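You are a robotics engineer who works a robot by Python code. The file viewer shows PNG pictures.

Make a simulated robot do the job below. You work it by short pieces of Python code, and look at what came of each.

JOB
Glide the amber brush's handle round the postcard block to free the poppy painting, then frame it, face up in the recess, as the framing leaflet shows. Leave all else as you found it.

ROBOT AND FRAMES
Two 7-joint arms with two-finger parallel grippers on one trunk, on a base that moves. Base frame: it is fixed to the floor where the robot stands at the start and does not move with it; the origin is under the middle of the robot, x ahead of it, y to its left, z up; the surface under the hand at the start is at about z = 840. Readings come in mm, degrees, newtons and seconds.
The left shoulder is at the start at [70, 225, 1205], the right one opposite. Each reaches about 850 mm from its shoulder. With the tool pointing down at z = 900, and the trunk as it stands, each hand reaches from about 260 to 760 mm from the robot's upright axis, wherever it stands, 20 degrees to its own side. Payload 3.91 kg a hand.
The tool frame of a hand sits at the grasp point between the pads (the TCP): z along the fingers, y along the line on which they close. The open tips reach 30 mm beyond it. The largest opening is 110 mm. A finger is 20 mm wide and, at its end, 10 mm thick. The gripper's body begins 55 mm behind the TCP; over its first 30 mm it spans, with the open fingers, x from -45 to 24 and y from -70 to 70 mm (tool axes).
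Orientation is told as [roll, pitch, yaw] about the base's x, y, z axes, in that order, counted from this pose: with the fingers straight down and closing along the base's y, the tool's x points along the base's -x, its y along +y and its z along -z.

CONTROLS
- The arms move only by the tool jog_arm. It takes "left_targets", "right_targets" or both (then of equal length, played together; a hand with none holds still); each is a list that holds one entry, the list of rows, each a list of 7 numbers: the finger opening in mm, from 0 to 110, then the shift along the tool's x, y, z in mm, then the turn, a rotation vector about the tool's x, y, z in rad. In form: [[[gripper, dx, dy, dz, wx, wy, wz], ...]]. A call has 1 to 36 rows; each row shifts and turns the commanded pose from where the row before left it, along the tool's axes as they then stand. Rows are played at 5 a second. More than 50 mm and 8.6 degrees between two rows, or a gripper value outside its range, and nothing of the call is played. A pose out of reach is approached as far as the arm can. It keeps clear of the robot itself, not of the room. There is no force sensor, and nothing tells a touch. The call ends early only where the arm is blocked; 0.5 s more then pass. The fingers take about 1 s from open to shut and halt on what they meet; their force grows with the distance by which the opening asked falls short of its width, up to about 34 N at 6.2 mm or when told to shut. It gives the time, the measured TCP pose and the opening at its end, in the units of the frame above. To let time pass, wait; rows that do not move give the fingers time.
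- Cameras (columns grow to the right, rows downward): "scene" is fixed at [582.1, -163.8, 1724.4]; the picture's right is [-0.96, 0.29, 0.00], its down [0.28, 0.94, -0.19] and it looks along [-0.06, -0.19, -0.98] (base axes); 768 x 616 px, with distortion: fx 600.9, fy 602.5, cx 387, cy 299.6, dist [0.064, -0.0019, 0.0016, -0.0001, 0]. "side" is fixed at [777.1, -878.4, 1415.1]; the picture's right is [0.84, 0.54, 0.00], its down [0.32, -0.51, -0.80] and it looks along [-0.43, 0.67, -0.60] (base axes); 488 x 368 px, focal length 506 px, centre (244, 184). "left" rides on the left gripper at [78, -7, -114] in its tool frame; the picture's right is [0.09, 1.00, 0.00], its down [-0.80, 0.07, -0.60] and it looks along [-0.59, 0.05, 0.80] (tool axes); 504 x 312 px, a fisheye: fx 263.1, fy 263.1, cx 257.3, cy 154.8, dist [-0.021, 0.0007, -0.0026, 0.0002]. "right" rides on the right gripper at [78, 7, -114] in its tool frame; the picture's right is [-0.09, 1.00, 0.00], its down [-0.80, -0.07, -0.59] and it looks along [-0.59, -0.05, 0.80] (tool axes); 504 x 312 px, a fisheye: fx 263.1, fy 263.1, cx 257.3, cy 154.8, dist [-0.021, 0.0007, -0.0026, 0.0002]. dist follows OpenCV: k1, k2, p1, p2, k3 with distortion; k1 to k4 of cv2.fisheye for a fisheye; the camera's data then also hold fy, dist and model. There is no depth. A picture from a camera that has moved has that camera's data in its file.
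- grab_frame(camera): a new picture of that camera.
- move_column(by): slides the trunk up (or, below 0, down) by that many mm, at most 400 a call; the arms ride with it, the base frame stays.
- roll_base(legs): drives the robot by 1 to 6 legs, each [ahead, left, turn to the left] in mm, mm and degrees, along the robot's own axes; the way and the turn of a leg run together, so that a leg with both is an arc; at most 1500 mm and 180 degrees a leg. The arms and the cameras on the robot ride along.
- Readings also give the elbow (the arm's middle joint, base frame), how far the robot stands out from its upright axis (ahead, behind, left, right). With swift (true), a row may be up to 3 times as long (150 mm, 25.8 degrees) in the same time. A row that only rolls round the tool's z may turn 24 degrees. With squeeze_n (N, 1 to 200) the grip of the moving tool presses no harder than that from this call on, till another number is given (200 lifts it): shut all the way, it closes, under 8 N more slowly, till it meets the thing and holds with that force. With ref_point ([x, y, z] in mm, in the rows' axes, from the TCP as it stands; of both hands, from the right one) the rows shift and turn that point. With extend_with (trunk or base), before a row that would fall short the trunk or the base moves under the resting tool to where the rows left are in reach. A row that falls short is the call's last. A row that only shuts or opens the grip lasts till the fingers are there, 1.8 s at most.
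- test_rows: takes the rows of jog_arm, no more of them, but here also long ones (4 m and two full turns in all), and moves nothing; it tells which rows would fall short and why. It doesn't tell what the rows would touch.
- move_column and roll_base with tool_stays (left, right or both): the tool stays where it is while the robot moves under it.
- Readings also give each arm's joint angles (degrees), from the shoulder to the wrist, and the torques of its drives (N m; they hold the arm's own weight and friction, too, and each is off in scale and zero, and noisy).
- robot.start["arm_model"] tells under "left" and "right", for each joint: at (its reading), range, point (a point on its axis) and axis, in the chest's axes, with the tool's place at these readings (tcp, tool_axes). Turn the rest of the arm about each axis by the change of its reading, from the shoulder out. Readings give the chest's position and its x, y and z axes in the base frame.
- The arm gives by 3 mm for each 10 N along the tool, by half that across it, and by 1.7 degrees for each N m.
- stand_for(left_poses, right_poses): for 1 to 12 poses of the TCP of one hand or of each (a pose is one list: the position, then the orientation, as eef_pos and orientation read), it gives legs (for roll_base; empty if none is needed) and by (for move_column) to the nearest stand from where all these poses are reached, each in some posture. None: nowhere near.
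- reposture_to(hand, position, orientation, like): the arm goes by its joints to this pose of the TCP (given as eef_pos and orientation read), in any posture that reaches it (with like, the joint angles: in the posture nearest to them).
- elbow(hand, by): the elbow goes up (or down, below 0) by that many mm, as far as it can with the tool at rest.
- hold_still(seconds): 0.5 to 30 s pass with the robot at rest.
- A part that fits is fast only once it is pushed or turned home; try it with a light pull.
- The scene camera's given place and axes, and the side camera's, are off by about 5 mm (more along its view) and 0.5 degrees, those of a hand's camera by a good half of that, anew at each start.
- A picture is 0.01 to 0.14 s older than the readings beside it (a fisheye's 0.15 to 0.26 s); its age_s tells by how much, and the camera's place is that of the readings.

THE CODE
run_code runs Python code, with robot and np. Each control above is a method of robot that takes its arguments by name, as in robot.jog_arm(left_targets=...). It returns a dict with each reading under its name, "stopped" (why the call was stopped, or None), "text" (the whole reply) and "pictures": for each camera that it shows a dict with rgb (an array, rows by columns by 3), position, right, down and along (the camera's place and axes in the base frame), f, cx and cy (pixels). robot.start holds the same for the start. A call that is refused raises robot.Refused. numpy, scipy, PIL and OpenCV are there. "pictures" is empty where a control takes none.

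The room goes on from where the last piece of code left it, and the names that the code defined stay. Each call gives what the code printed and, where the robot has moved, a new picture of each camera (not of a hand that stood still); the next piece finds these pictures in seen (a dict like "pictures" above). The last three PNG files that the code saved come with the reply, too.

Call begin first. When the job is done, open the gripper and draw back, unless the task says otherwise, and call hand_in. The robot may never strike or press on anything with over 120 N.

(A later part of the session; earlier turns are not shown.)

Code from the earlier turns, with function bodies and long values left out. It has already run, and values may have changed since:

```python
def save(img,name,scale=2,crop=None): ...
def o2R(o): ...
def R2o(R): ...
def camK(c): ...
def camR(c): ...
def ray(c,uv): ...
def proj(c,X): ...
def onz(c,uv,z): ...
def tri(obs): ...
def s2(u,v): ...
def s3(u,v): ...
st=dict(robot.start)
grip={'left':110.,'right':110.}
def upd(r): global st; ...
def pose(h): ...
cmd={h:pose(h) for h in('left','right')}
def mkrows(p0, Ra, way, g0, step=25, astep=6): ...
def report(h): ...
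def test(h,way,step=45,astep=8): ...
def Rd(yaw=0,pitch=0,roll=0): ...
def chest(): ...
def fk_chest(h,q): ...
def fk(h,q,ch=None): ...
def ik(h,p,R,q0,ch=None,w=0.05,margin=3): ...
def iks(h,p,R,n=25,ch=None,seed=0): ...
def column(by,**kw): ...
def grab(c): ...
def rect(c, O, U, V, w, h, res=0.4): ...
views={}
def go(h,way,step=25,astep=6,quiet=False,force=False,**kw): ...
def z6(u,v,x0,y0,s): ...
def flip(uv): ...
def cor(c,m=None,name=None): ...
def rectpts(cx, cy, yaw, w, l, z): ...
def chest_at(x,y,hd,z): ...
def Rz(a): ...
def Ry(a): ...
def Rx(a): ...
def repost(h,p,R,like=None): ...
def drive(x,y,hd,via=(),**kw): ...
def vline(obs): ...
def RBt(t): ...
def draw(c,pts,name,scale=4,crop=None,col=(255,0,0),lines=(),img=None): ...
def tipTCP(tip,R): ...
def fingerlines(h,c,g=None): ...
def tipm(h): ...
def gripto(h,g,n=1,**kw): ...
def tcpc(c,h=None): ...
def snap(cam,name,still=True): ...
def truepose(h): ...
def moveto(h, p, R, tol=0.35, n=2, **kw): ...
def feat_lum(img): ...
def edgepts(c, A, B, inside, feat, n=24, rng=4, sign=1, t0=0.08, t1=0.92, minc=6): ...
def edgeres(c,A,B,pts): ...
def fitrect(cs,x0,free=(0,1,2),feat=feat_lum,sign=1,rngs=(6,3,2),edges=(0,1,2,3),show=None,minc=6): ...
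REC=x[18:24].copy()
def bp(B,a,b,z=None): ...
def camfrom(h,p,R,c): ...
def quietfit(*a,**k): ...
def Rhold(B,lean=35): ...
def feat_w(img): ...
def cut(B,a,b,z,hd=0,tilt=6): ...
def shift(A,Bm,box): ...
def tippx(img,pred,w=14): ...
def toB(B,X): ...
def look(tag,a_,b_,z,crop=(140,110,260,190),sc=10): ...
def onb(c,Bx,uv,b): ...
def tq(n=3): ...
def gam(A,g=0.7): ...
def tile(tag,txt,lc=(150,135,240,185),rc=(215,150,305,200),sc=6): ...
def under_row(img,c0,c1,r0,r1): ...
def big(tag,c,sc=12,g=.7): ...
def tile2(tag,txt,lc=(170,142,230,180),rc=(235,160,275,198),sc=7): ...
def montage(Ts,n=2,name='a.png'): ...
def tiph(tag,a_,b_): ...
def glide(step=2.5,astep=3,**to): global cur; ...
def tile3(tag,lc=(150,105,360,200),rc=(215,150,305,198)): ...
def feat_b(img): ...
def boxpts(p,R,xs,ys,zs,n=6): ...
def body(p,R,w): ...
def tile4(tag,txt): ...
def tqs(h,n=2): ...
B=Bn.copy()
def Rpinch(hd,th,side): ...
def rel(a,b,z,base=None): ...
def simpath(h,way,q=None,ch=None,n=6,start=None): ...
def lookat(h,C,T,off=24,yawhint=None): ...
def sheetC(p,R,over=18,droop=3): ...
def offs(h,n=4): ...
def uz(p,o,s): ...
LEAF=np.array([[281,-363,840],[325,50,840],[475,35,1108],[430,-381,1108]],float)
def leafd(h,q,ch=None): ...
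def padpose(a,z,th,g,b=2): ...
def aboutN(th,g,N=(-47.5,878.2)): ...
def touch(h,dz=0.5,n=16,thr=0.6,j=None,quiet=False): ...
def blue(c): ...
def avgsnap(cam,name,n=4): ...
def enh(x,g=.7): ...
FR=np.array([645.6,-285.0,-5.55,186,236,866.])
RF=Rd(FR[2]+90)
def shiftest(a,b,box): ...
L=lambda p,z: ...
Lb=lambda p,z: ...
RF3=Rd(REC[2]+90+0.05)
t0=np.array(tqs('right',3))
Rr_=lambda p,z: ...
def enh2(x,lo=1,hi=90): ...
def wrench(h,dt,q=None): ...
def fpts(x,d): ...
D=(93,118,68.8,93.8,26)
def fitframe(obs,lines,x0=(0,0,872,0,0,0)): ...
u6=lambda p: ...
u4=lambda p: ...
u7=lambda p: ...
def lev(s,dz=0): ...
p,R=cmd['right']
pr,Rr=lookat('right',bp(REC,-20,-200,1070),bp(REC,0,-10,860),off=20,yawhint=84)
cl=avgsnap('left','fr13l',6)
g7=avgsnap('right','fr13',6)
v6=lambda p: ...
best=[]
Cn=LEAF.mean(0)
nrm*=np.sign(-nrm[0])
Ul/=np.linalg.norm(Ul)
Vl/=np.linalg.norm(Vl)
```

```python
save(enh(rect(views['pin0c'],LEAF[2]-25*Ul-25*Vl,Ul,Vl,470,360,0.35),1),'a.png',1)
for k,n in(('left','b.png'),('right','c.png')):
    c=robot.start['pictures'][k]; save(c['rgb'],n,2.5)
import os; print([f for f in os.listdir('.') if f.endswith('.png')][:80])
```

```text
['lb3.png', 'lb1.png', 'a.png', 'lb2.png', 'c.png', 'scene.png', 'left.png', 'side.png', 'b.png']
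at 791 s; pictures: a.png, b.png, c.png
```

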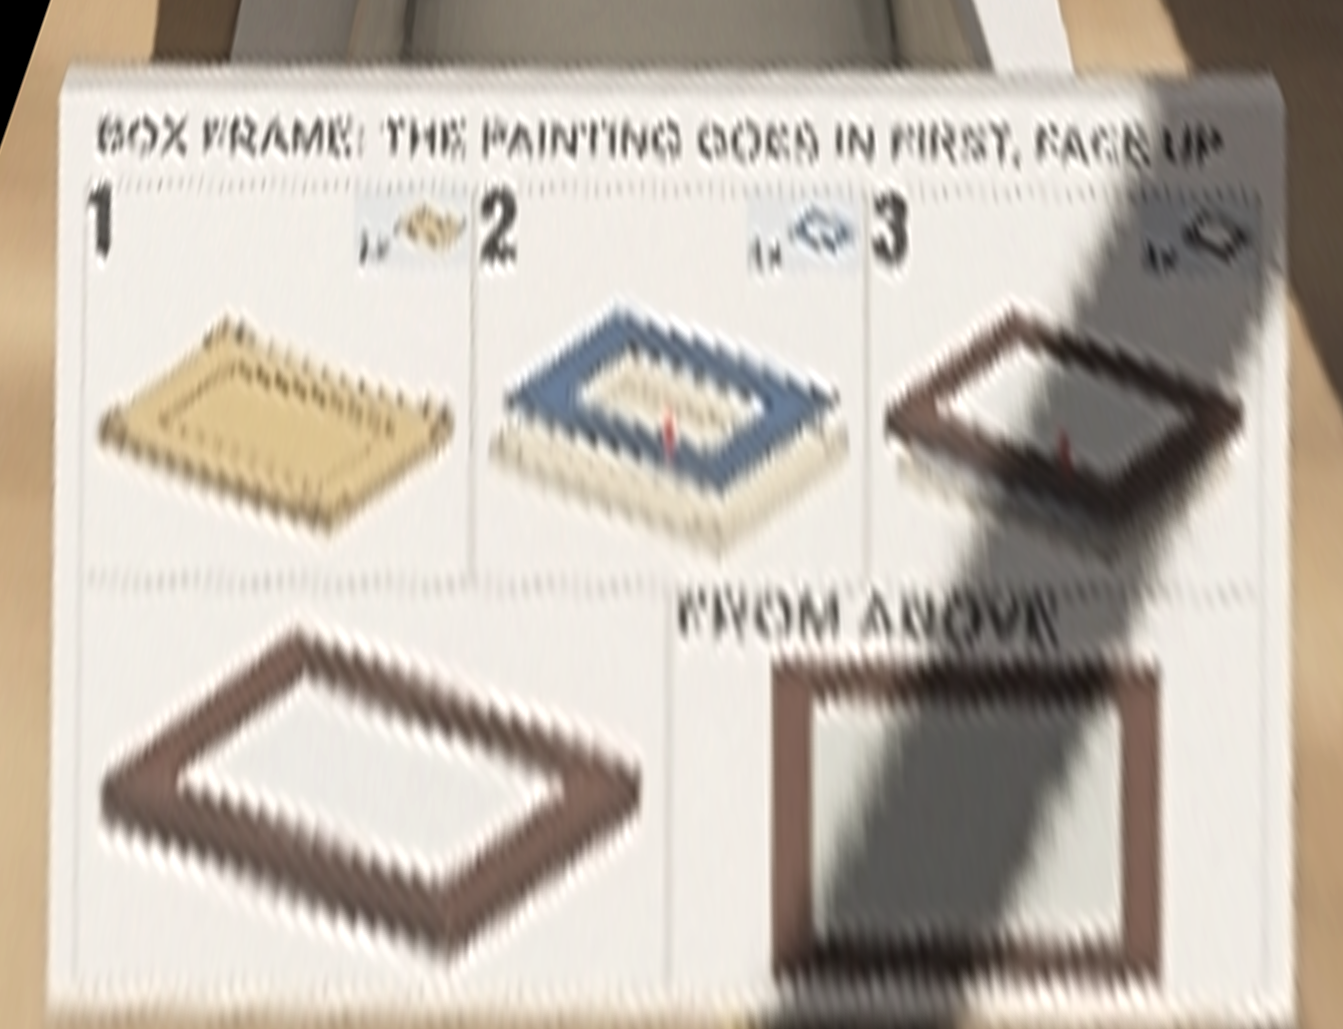

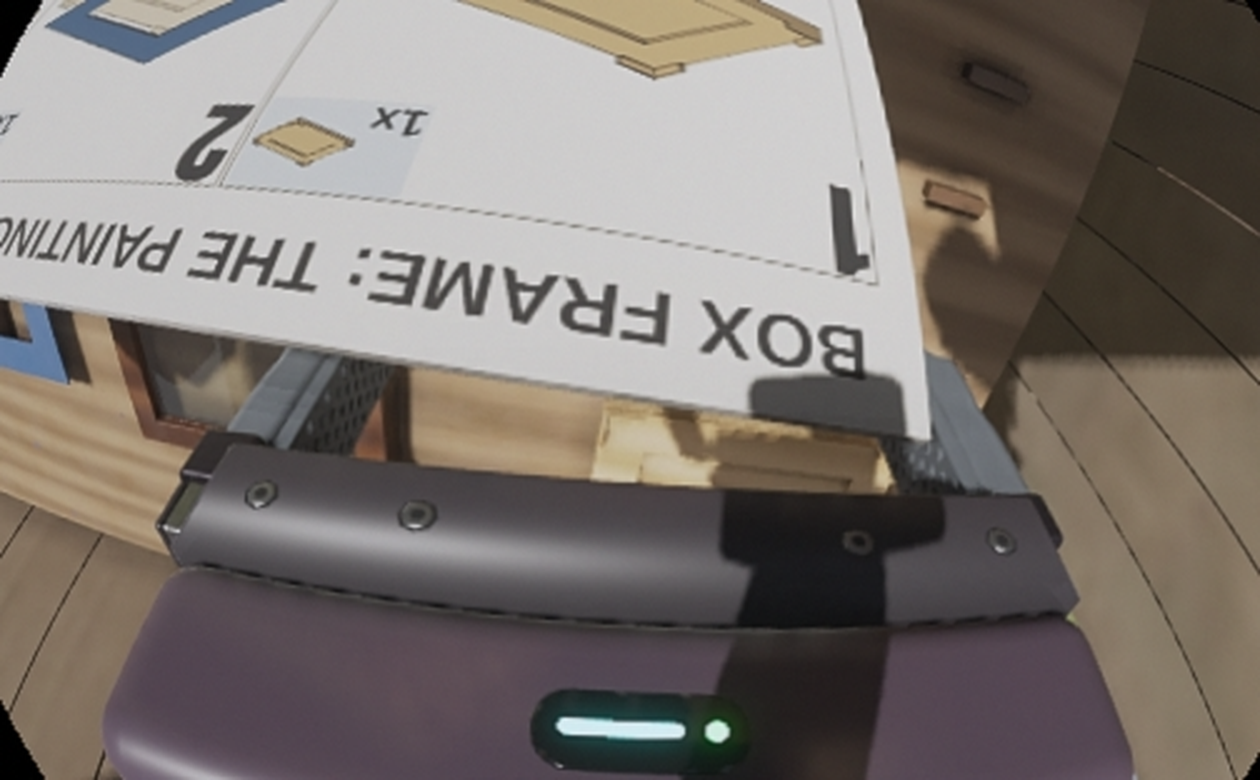

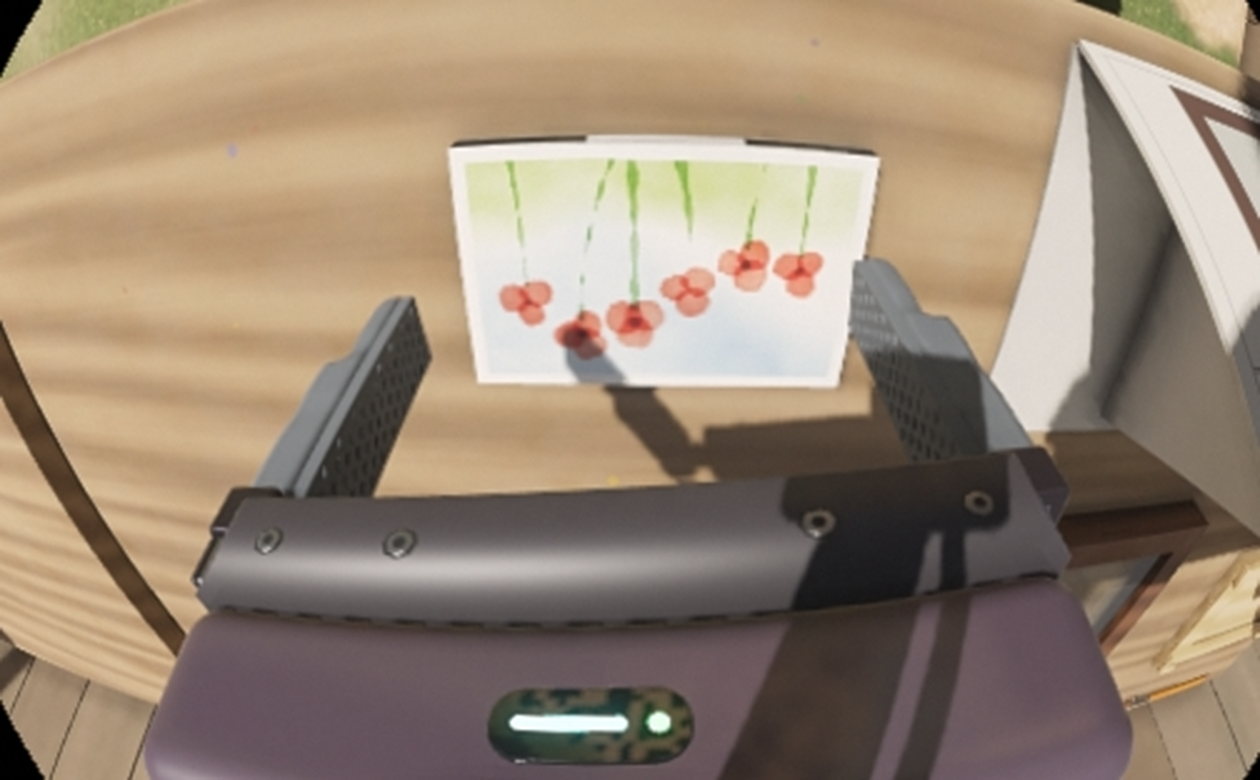

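```python
RLv=Rd(REC[2]-90)
wr=[(tipTCP(bp(REC,1,-109,915),RF3),RF3,0),(tipTCP(bp(REC,1,-109,872),RF3),RF3,0,8)]
wl=[(tipTCP(bp(REC,1,130,950),RLv),RLv,0),(tipTCP(bp(REC,1,105,905),RLv),RLv,0),(tipTCP(bp(REC,1,105,872),RLv),RLv,0,8)]
gripto('right',0); gripto('left',0)
simpath('right',wr); simpath('left',wl)
go('right',wr); go('left',wl)
a=avgsnap('right','pr0'); b=avgsnap('left','pl0')
save(np.vstack([enh(a['rgb'][0:200,60:440]),enh(b['rgb'][0:200,60:440])]),'a.png',3)
print(toB(REC,tipm('right')),toB(REC,tipm('left')))
```

```text
right opening 0.0
left opening 0.0
[754. -25. 945.] [  82.    9. -109.   64.  -68.    2.   78.] 0.0 elbow [ 650. -269. 1315.]
[754. -25. 902.] [  78.    6. -111.   57.  -64.    2.   75.] 0.0 elbow [ 642. -257. 1291.]
[776. 213. 980.] [  90.   12. -124.   48.  -64.   22.   19.] 0.0 elbow [ 505.  236. 1349.]
[774. 188. 935.] [  85.    8. -124.   44.  -60.   20.   21.] 0.0 elbow [ 511.  217. 1321.]
[774. 188. 902.] [  80.    5. -126.   37.  -58.   22.   20.] 0.0 elbow [ 512.  199. 1296.]
right pos [754.2 -26.7 901.7] ori [ 0.   0.  84.9] open 0.0 | cmd [754.2 -24.6 902. ] [ 0.   0.  84.7] | J [78.6, 7.2, -111.9, 59.5, -64.1, 1.3, 76.0] t 800.7 stopped None
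left pos [776.2 187.6 902.7] ori [  0.1   0.3 -95.1] open 0.0 | cmd [774.  188.4 902. ] [  0.    0.  -95.3] | J [77.5, 6.3, -116.7, 34.8, -62.8, 14.2, 13.9] t 804.3 stopped None
[[   1.3 -111.4  871.8]] [[  3.2 104.3 872.7]]
at 805 s; pictures: scene, right, left, side, a.png
```

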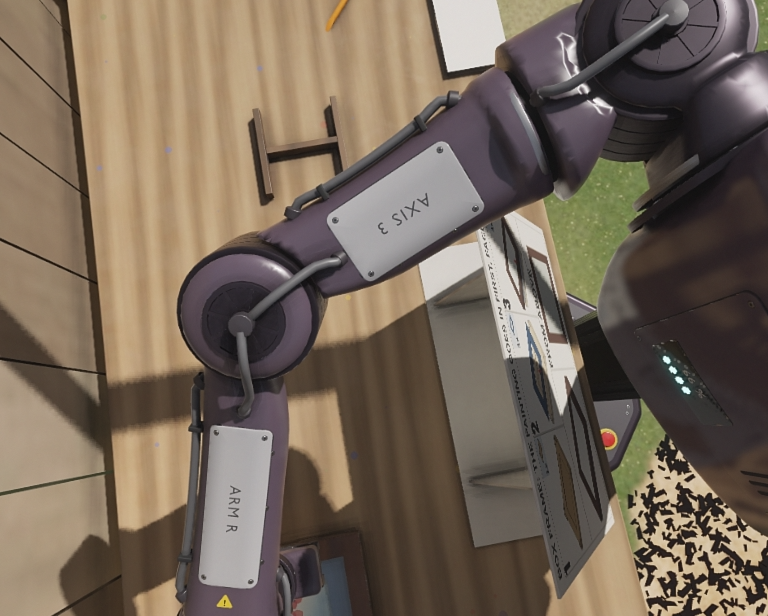

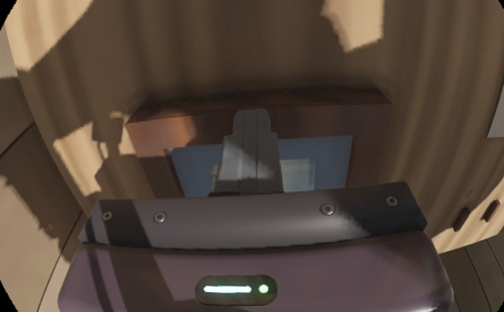

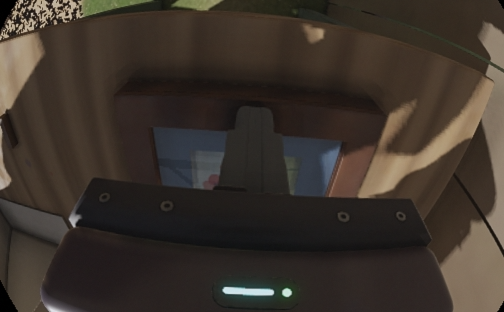

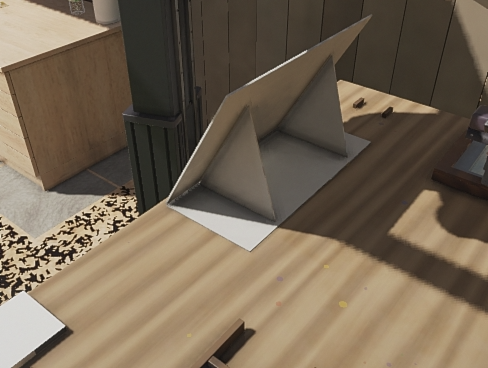

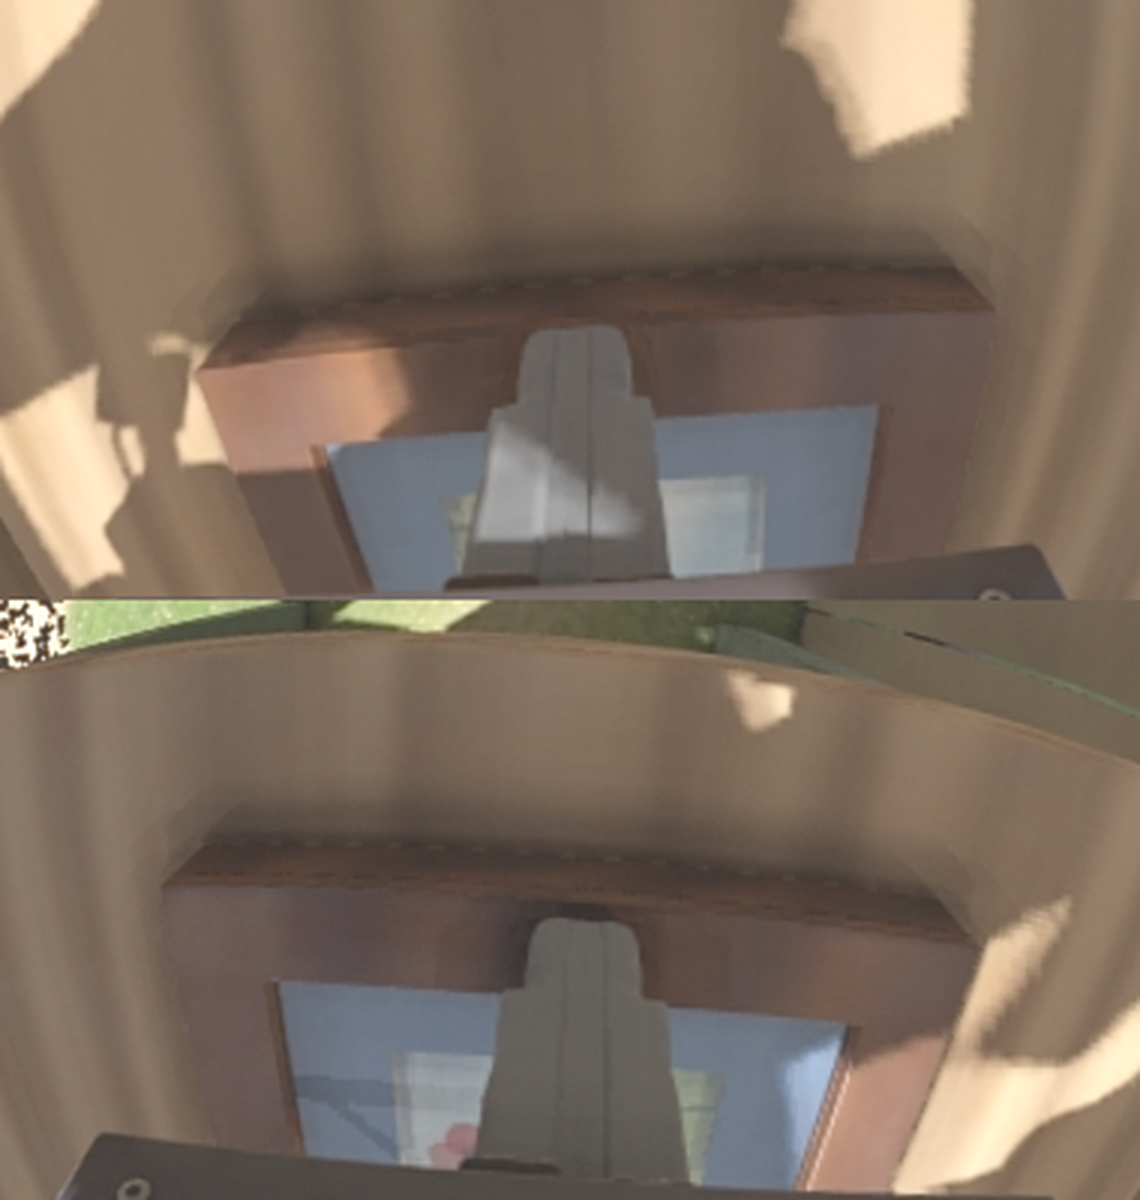

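```python
def tq2(n=2):
    rs=[upd(robot.hold_still(seconds=0.5)) for i in range(n)]
    return {h:np.mean([r[h+'_joint torques'] for r in rs],0) for h in('left','right')}
for h in('left','right'): go(h,[(cmd[h][0]-[0,0,2],cmd[h][1],0,1)],quiet=True)
T0=tq2(3); done={'left':False,'right':False}
for i in range(11):
    for h in('left','right'):
        if not done[h]: go(h,[(cmd[h][0]-[0,0,1],cmd[h][1],0,1)],quiet=True)
    T1=tq2(); s=''
    for h in('left','right'):
        q=np.array(st[h+'_joint angles']); p0_=fk(h,q)[0]; Jz=np.array([(fk(h,q+0.01*np.eye(7)[k])[0][2]-p0_[2])/1000/np.radians(0.01) for k in range(7)])
        F=-(Jz@(T1[h]-T0[h]))/(Jz@Jz); s+=f' | {h} cmd {cmd[h][0][2]-30:.1f} read {tipm(h)[2]:.1f} F {F:.1f}'
        if F>11: done[h]=True
    print(s)
    if all(done.values()): break
for h in('left','right'): go(h,[(np.r_[cmd[h][0][:2],902],cmd[h][1],0,3)],quiet=True)
a2=avgsnap('right','pr1'); b2=avgsnap('left','pl1')
print(shiftest(a,a2,(110,85,200,185)),shiftest(b,b2,(105,70,200,175)))
```

```text
| left cmd 869.0 read 870.9 F -0.3 | right cmd 869.0 read 870.0 F -0.2
 | left cmd 868.0 read 870.1 F -0.1 | right cmd 868.0 read 869.2 F 0.2
 | left cmd 867.0 read 870.0 F -0.3 | right cmd 867.0 read 868.7 F 1.8
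 | left cmd 866.0 read 869.1 F -0.3 | right cmd 866.0 read 868.7 F 4.0
 | left cmd 865.0 read 867.6 F 1.8 | right cmd 865.0 read 868.7 F 5.3
 | left cmd 864.0 read 867.5 F 2.7 | right cmd 864.0 read 868.7 F 5.2
 | left cmd 863.0 read 867.5 F 6.1 | right cmd 863.0 read 868.7 F 8.5
 | left cmd 862.0 read 867.5 F 8.4 | right cmd 862.0 read 868.8 F 10.2
 | left cmd 861.0 read 867.5 F 8.3 | right cmd 861.0 read 868.8 F 12.2
 | left cmd 860.0 read 867.5 F 11.6 | right cmd 861.0 read 868.8 F 12.2
(array([-0.4, -0.6], dtype=float32), 0.983) (array([0.7, 0.5], dtype=float32), 0.998)
at 829 s; pictures: scene, side
```

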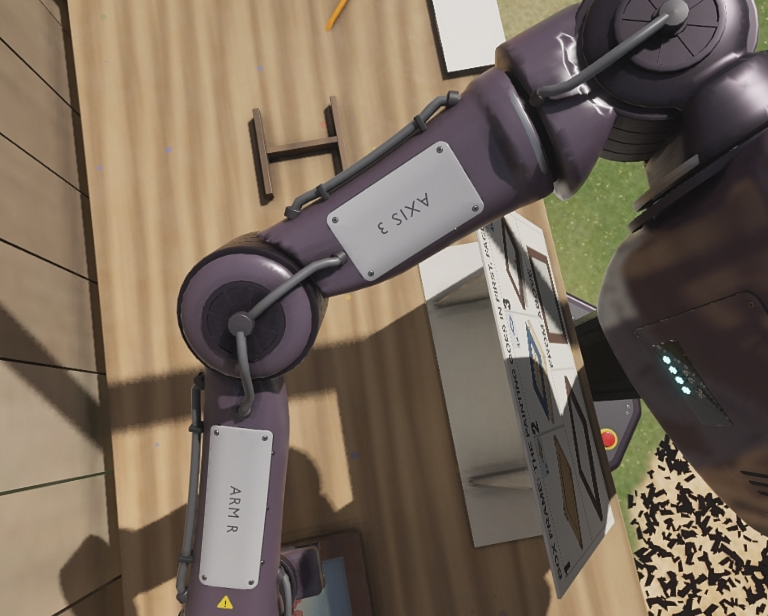

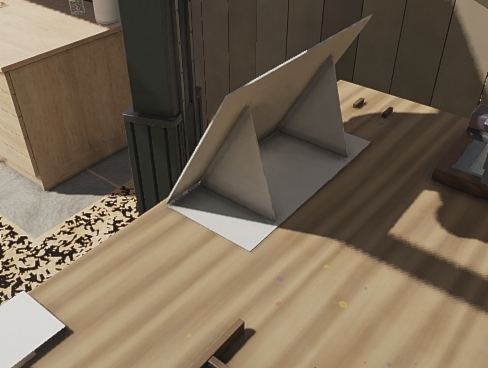

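```python
def touchF(h,z0,zmin,dz=0.5,Fth=1.6):
    p,R=cmd[h]; go(h,[(np.r_[p[:2],z0+30+3],R,grip[h],6),(np.r_[p[:2],z0+30],R,grip[h],1)],quiet=True)
    T0=np.array(tqs(h,3)); q=np.array(st[h+'_joint angles']); p0_=fk(h,q)[0]; Jz=np.array([(fk(h,q+0.01*np.eye(7)[k])[0][2]-p0_[2])/1000/np.radians(0.01) for k in range(7)])
    out=[]
    for z in np.arange(z0-dz,zmin,-dz):
        go(h,[(np.r_[p[:2],z+30],R,grip[h],1)],quiet=True,force=True); F=-(Jz@(np.array(tqs(h,2))-T0))/(Jz@Jz); out.append((round(z,1),round(tipm(h)[2],1),round(F,1)))
        if F>Fth: break
    print(h,np.round(p[:2]),[tuple(float(v) for v in o) for o in out[-5:]]); return out[-1]
go('right',[(tipTCP(bp(REC,1,-109,885),RF3),RF3,0,6),(tipTCP(bp(REC,1,-145,885),RF3),RF3,0,15)],quiet=True)
go('left',[(tipTCP(bp(REC,1,105,885),RLv),RLv,0,6),(tipTCP(bp(REC,1,142,885),RLv),RLv,0,15)],quiet=True)
touchF('right',845,837); go('right',[(tipTCP(bp(REC,1,-145,900),RF3),RF3,0,12)],quiet=True)
try:
    touchF('left',844,836)
except Exception as e: print(str(e)[:300])
go('left',[(tipTCP(bp(REC,1,142,920),RLv),RLv,0,12)],quiet=True)
go('right',[(tipTCP(bp(FR,-81,0,900),RF),RF,0,25)],quiet=True)
touchF('right',844,836); go('right',[(tipTCP(bp(FR,-60,0,920),RF),RF,0,12)],quiet=True)
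```

```text
right [751. -60.] [(840.0, 840.5, -0.1), (839.5, 840.5, -0.0), (839.0, 840.4, 0.2), (838.5, 840.4, 0.3), (838.0, 840.4, 1.6)]
left [777. 225.] [(839.5, 839.6, 0.2), (839.0, 841.8, -0.2), (838.5, 840.0, -0.5), (838.0, 840.0, -0.1), (837.5, 839.6, 1.8)]
right [ 565. -277.] [(842.0, 842.4, 0.5), (841.5, 842.5, 0.1), (841.0, 840.0, 0.4), (840.5, 840.8, 0.1), (840.0, 840.7, 3.7)]
at 905 s; pictures: scene, right, left, side
```

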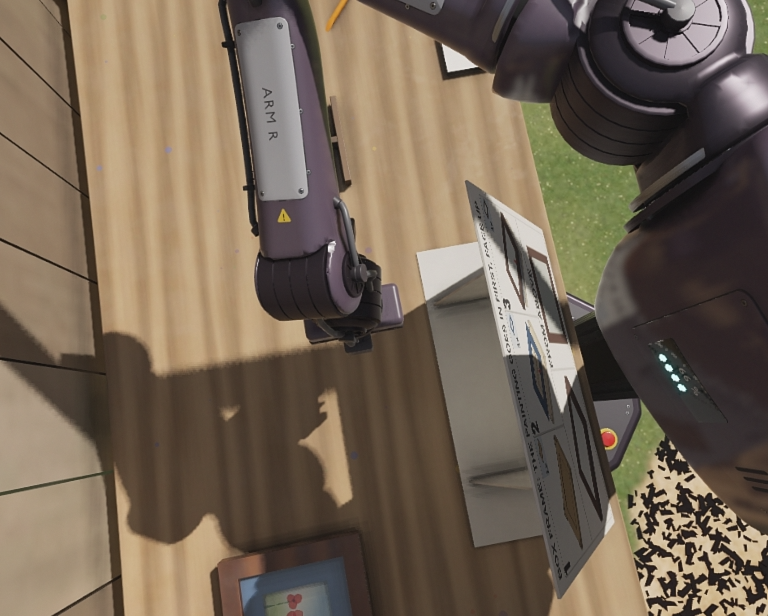

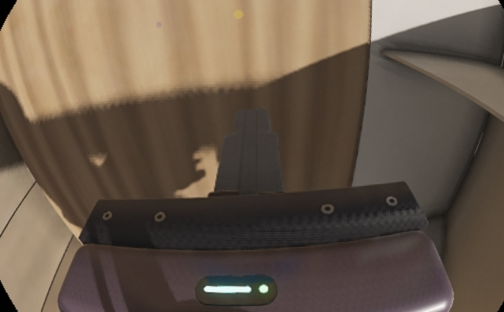

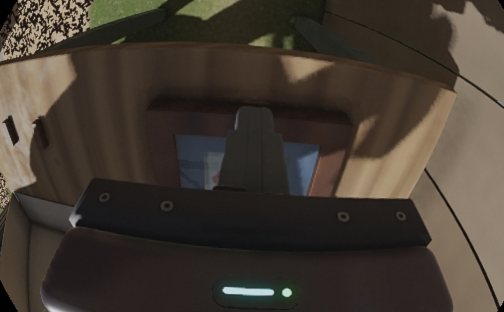

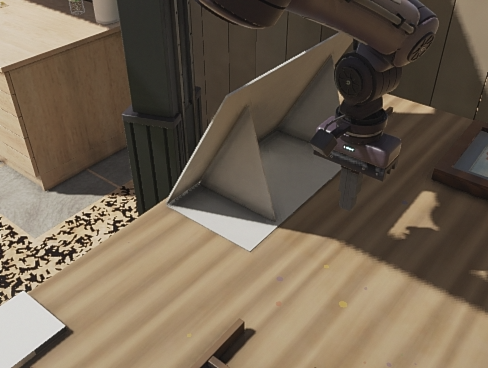

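```python
pr,Rr=lookat('right',bp(REC,-30,-340,915),bp(REC,-5,-118,845),off=12,yawhint=80)
print(np.round(pr),np.round(pr+30*Rr[:,2]),np.round(R2o(Rr)))
way=[(np.array([680,-230,990.]),Rd(82,-25),60),(pr+[0,0,40],Rr,110),(pr,Rr,110)]
q=simpath('right',way); print(np.round(fk('right',q)[2]).tolist(),leafd('right',q)); test('right',way)
```

```text
[ 735. -118.  927.] [741. -93. 912.] [ -3. -61.  81.]
[ 680. -230.  990.] [  87.   74. -113.  118.  -44.   -2.   63.] 0.0 elbow [ 532. -568. 1343.]
[ 735. -118.  967.] [  66.   61. -111.  100.    3.   13.   59.] 0.0 elbow [ 565. -528. 1284.]
[ 735. -118.  927.] [  62.   57. -112.   94.    7.   15.   58.] 0.0 elbow [ 572. -512. 1263.]
[[337.0, -257.0, 1356.0], [356.0, -324.0, 1356.0], [419.0, -384.0, 1332.0], [572.0, -512.0, 1263.0], [672.0, -334.0, 1064.0], [701.0, -280.0, 1020.0], [711.0, -233.0, 993.0]] (204, [622.0, -423.0, 1164.0])
10 every row is in reach
at 905 s; pictures: scene, side
```

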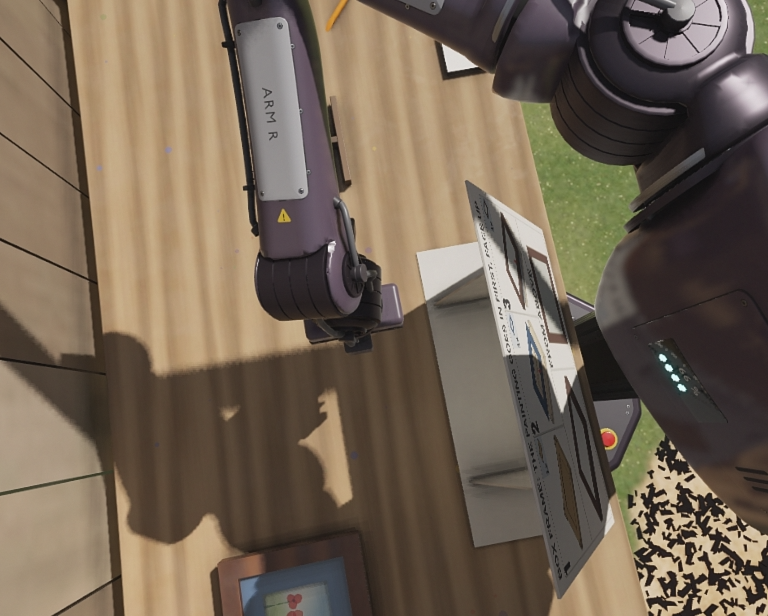

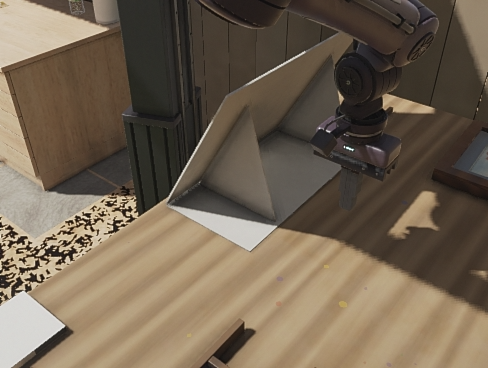

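```python
pr,Rr=lookat('right',bp(REC,-30,-330,900),bp(REC,-5,-118,848),off=14,yawhint=80)
print(np.round(pr+30*Rr[:,2]))
go('right',[(np.array([680,-230,990.]),Rd(82,-25),60),(pr+[0,0,40],Rr,110),(pr,Rr,110,10)])
c=avgsnap('right','gap1',8); save(enh2(c['rgb'][30:150,120:400],1,90),'a.png',5.5)
P=fpts((1,-2,868.3,0.2,0,0),D); P0=fpts((1,-2,868.3,0.2,0,0),(93,118,68.8,93.8,25.2))
bFR=bp(REC,94,-120,843.1); 
draw(c,[],'b.png',5.5,(120,30,400,150),lines=[[P['oNR'],P['oFR']],[P0['bNR'],bFR],[bp(REC,-92,-120,840),bp(REC,94,-120,840)]],img=enh2(c['rgb'],1,90))
```

```text
[743. -83. 902.]
right pos [ 735.4 -112.1  917. ] ori [ -3.9 -62.3  82.1] open 109.4 | cmd [ 737.  -108.8  916.3] [ -3.5 -62.3  81.5] | J [60.5, 54.8, -112.8, 92.2, 11.0, 15.0, 57.6] t 909.0 stopped None
at 909 s; pictures: scene, right, side, a.png, b.png
```

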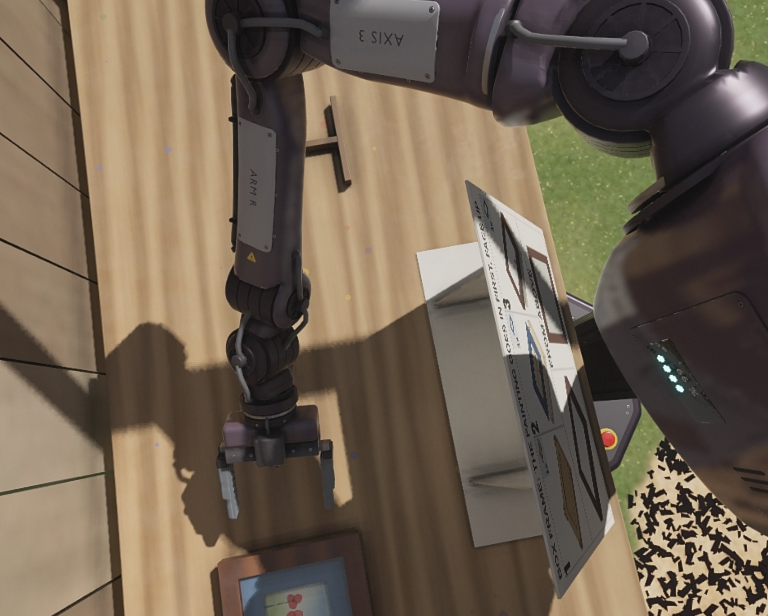

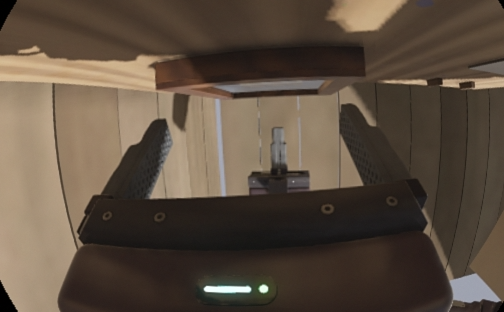

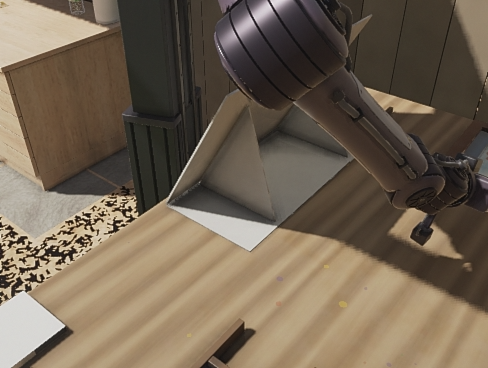

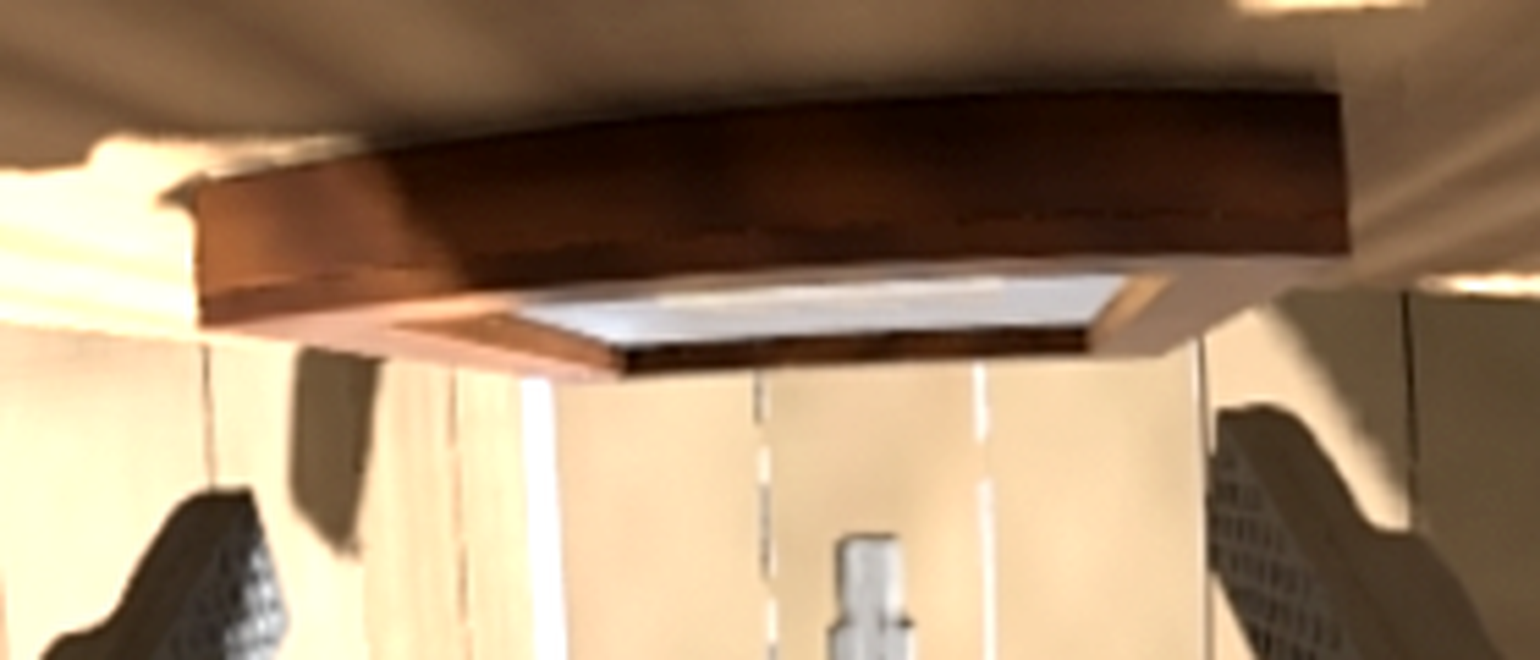

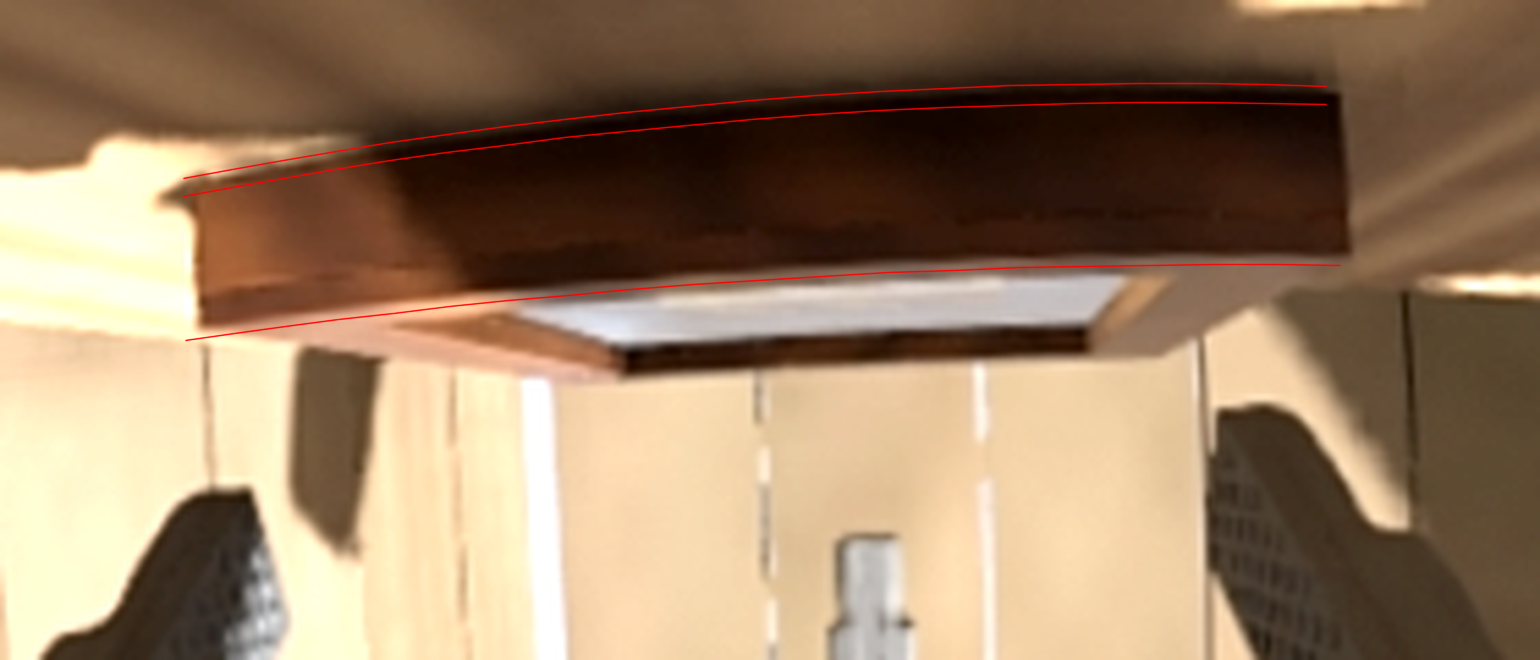

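```python
p,R=cmd['right']
go('right',[(p+[0,-20,70],R,110),(np.array([690,-280,1040.]),Rd(82,-20),110),(rel(410,-330,1110),Rd(82),110)])
p,R=cmd['left']
wl=[(p+[-20,20,60],R,110),(rel(430,280,1110),Rd(-80),110)]
simpath('left',wl); go('left',wl)
column(70)
print(cmd['left'][0],cmd['right'][0],st['left_elbow'],st['right_elbow'])
x,y,hd=st['robot x, y, heading']
drive(x,y,-6.5)
print(cmd['left'][0],cmd['right'][0],st['left_elbow'],st['right_elbow'])
```

```text
right pos [ 708.4 -333.3 1110.2] ori [ 0.  -0.1 82.1] open 109.4 | cmd [ 711.7 -330.8 1110. ] [ 0.  0. 82.] | J [120.2, 70.6, -120.6, 116.9, -83.7, 7.6, 68.1] t 913.0 stopped None
[ 757.  245. 1010.] [  90.   21. -110.   53.  -74.   12.   12.] 0.0 elbow [ 481.  276. 1348.]
[ 559.  260. 1110.] [ 115.   61. -117.  114.  -81.    9.   46.] 0.0 elbow [ 307.  393. 1415.]
left pos [ 556.8  257.7 1111.1] ori [  0.5   0.3 -79.8] open 109.9 | cmd [ 558.6  260.  1110. ] [  0.   0. -80.] | J [120.8, 60.4, -122.5, 116.3, -78.7, 10.2, 46.8] t 916.4 stopped None
col [230.6, -128.6, 1423.2] None [-919.0, 21.0]
[ 557.3  259.7 1181.3] [ 709.8 -330.9 1180.3] [300.0, 389.0, 1496.3] [533.9, -561.6, 1474.2]
base [227.8, -132.6, -6.2] stopped None chest [230.2, -131.3, 1423.1]
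[ 680.1  103.6 1182.9] [ 597.5 -502.3 1180.2] [490.2, 321.6, 1500.1] [346.7, -646.4, 1472.0]
at 920 s; pictures: scene, right, left, side
```

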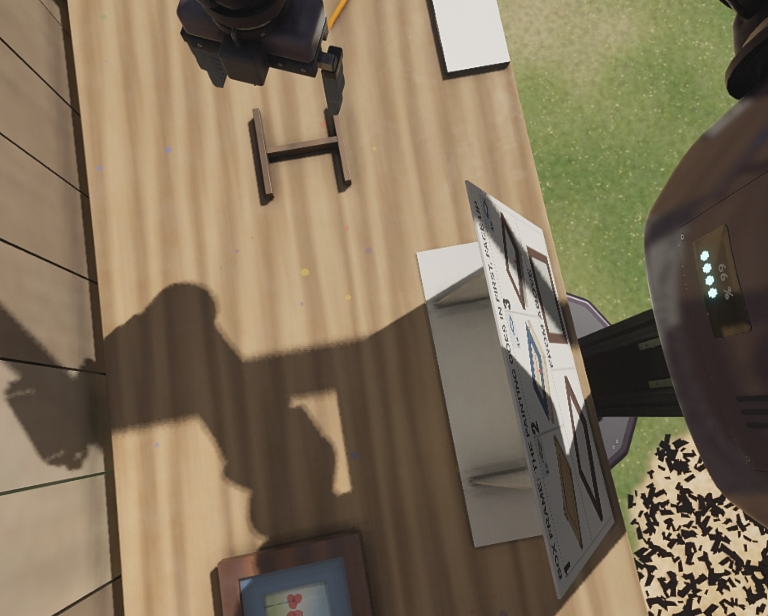

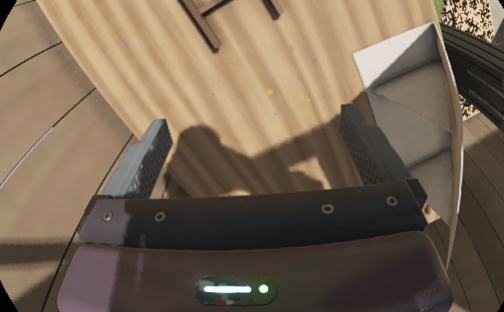

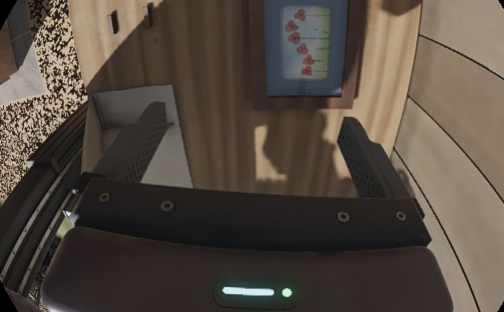

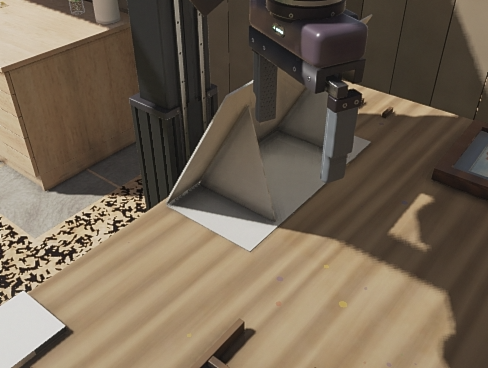

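```python
drive(-72,-691,-6.5,via=[(-20,-140)])
print(cmd['left'][0],cmd['right'][0],st['left_elbow'],st['right_elbow'])
p,R=cmd['left']
pl,Rl=lookat('left',bp(B,0,90,1120),bp(B,0,0,852),off=20,yawhint=-96)
way=[(np.array([330,-600,1150.]),Rd(-96),110),(pl,Rl,110)]
q=simpath('left',way); print(leafd('left',q)); go('left',way)
c=avgsnap('left','rb0'); save(enh(c['rgb']),'a.png',2.8)
r_=snap('right','rb0r',False); save(r_['rgb'],'b.png',2.5)
```

```text
base [-74.4, -692.4, -5.7] stopped None chest [-68.0, -691.7, 1422.2]
[ 379.7 -454.9 1182.4] [  299.4 -1061.4  1182. ] [189.7, -242.3, 1498.2] [51.6, -1210.3, 1471.2]
[ 330. -600. 1150.] [ 111.   37. -115.  121.  -71.    8.   82.] 0.0 elbow [ 275. -332. 1503.]
[ 291. -701. 1004.] [  90.   11. -121.  103.  -62.   -7.   90.] 0.0 elbow [ 322. -462. 1411.]
(324, [315.0, -532.0, 1370.0])
left pos [ 291.4 -702.4 1000.8] ori [ -0.1   1.8 -96.1] open 109.9 | cmd [ 290.9 -700.7 1004.1] [  0.    1.4 -96. ] | J [89.4, 11.8, -121.0, 103.3, -61.3, -7.6, 89.7] t 929.1 stopped None
at 930 s; pictures: scene, right, left, side, a.png, b.png
```

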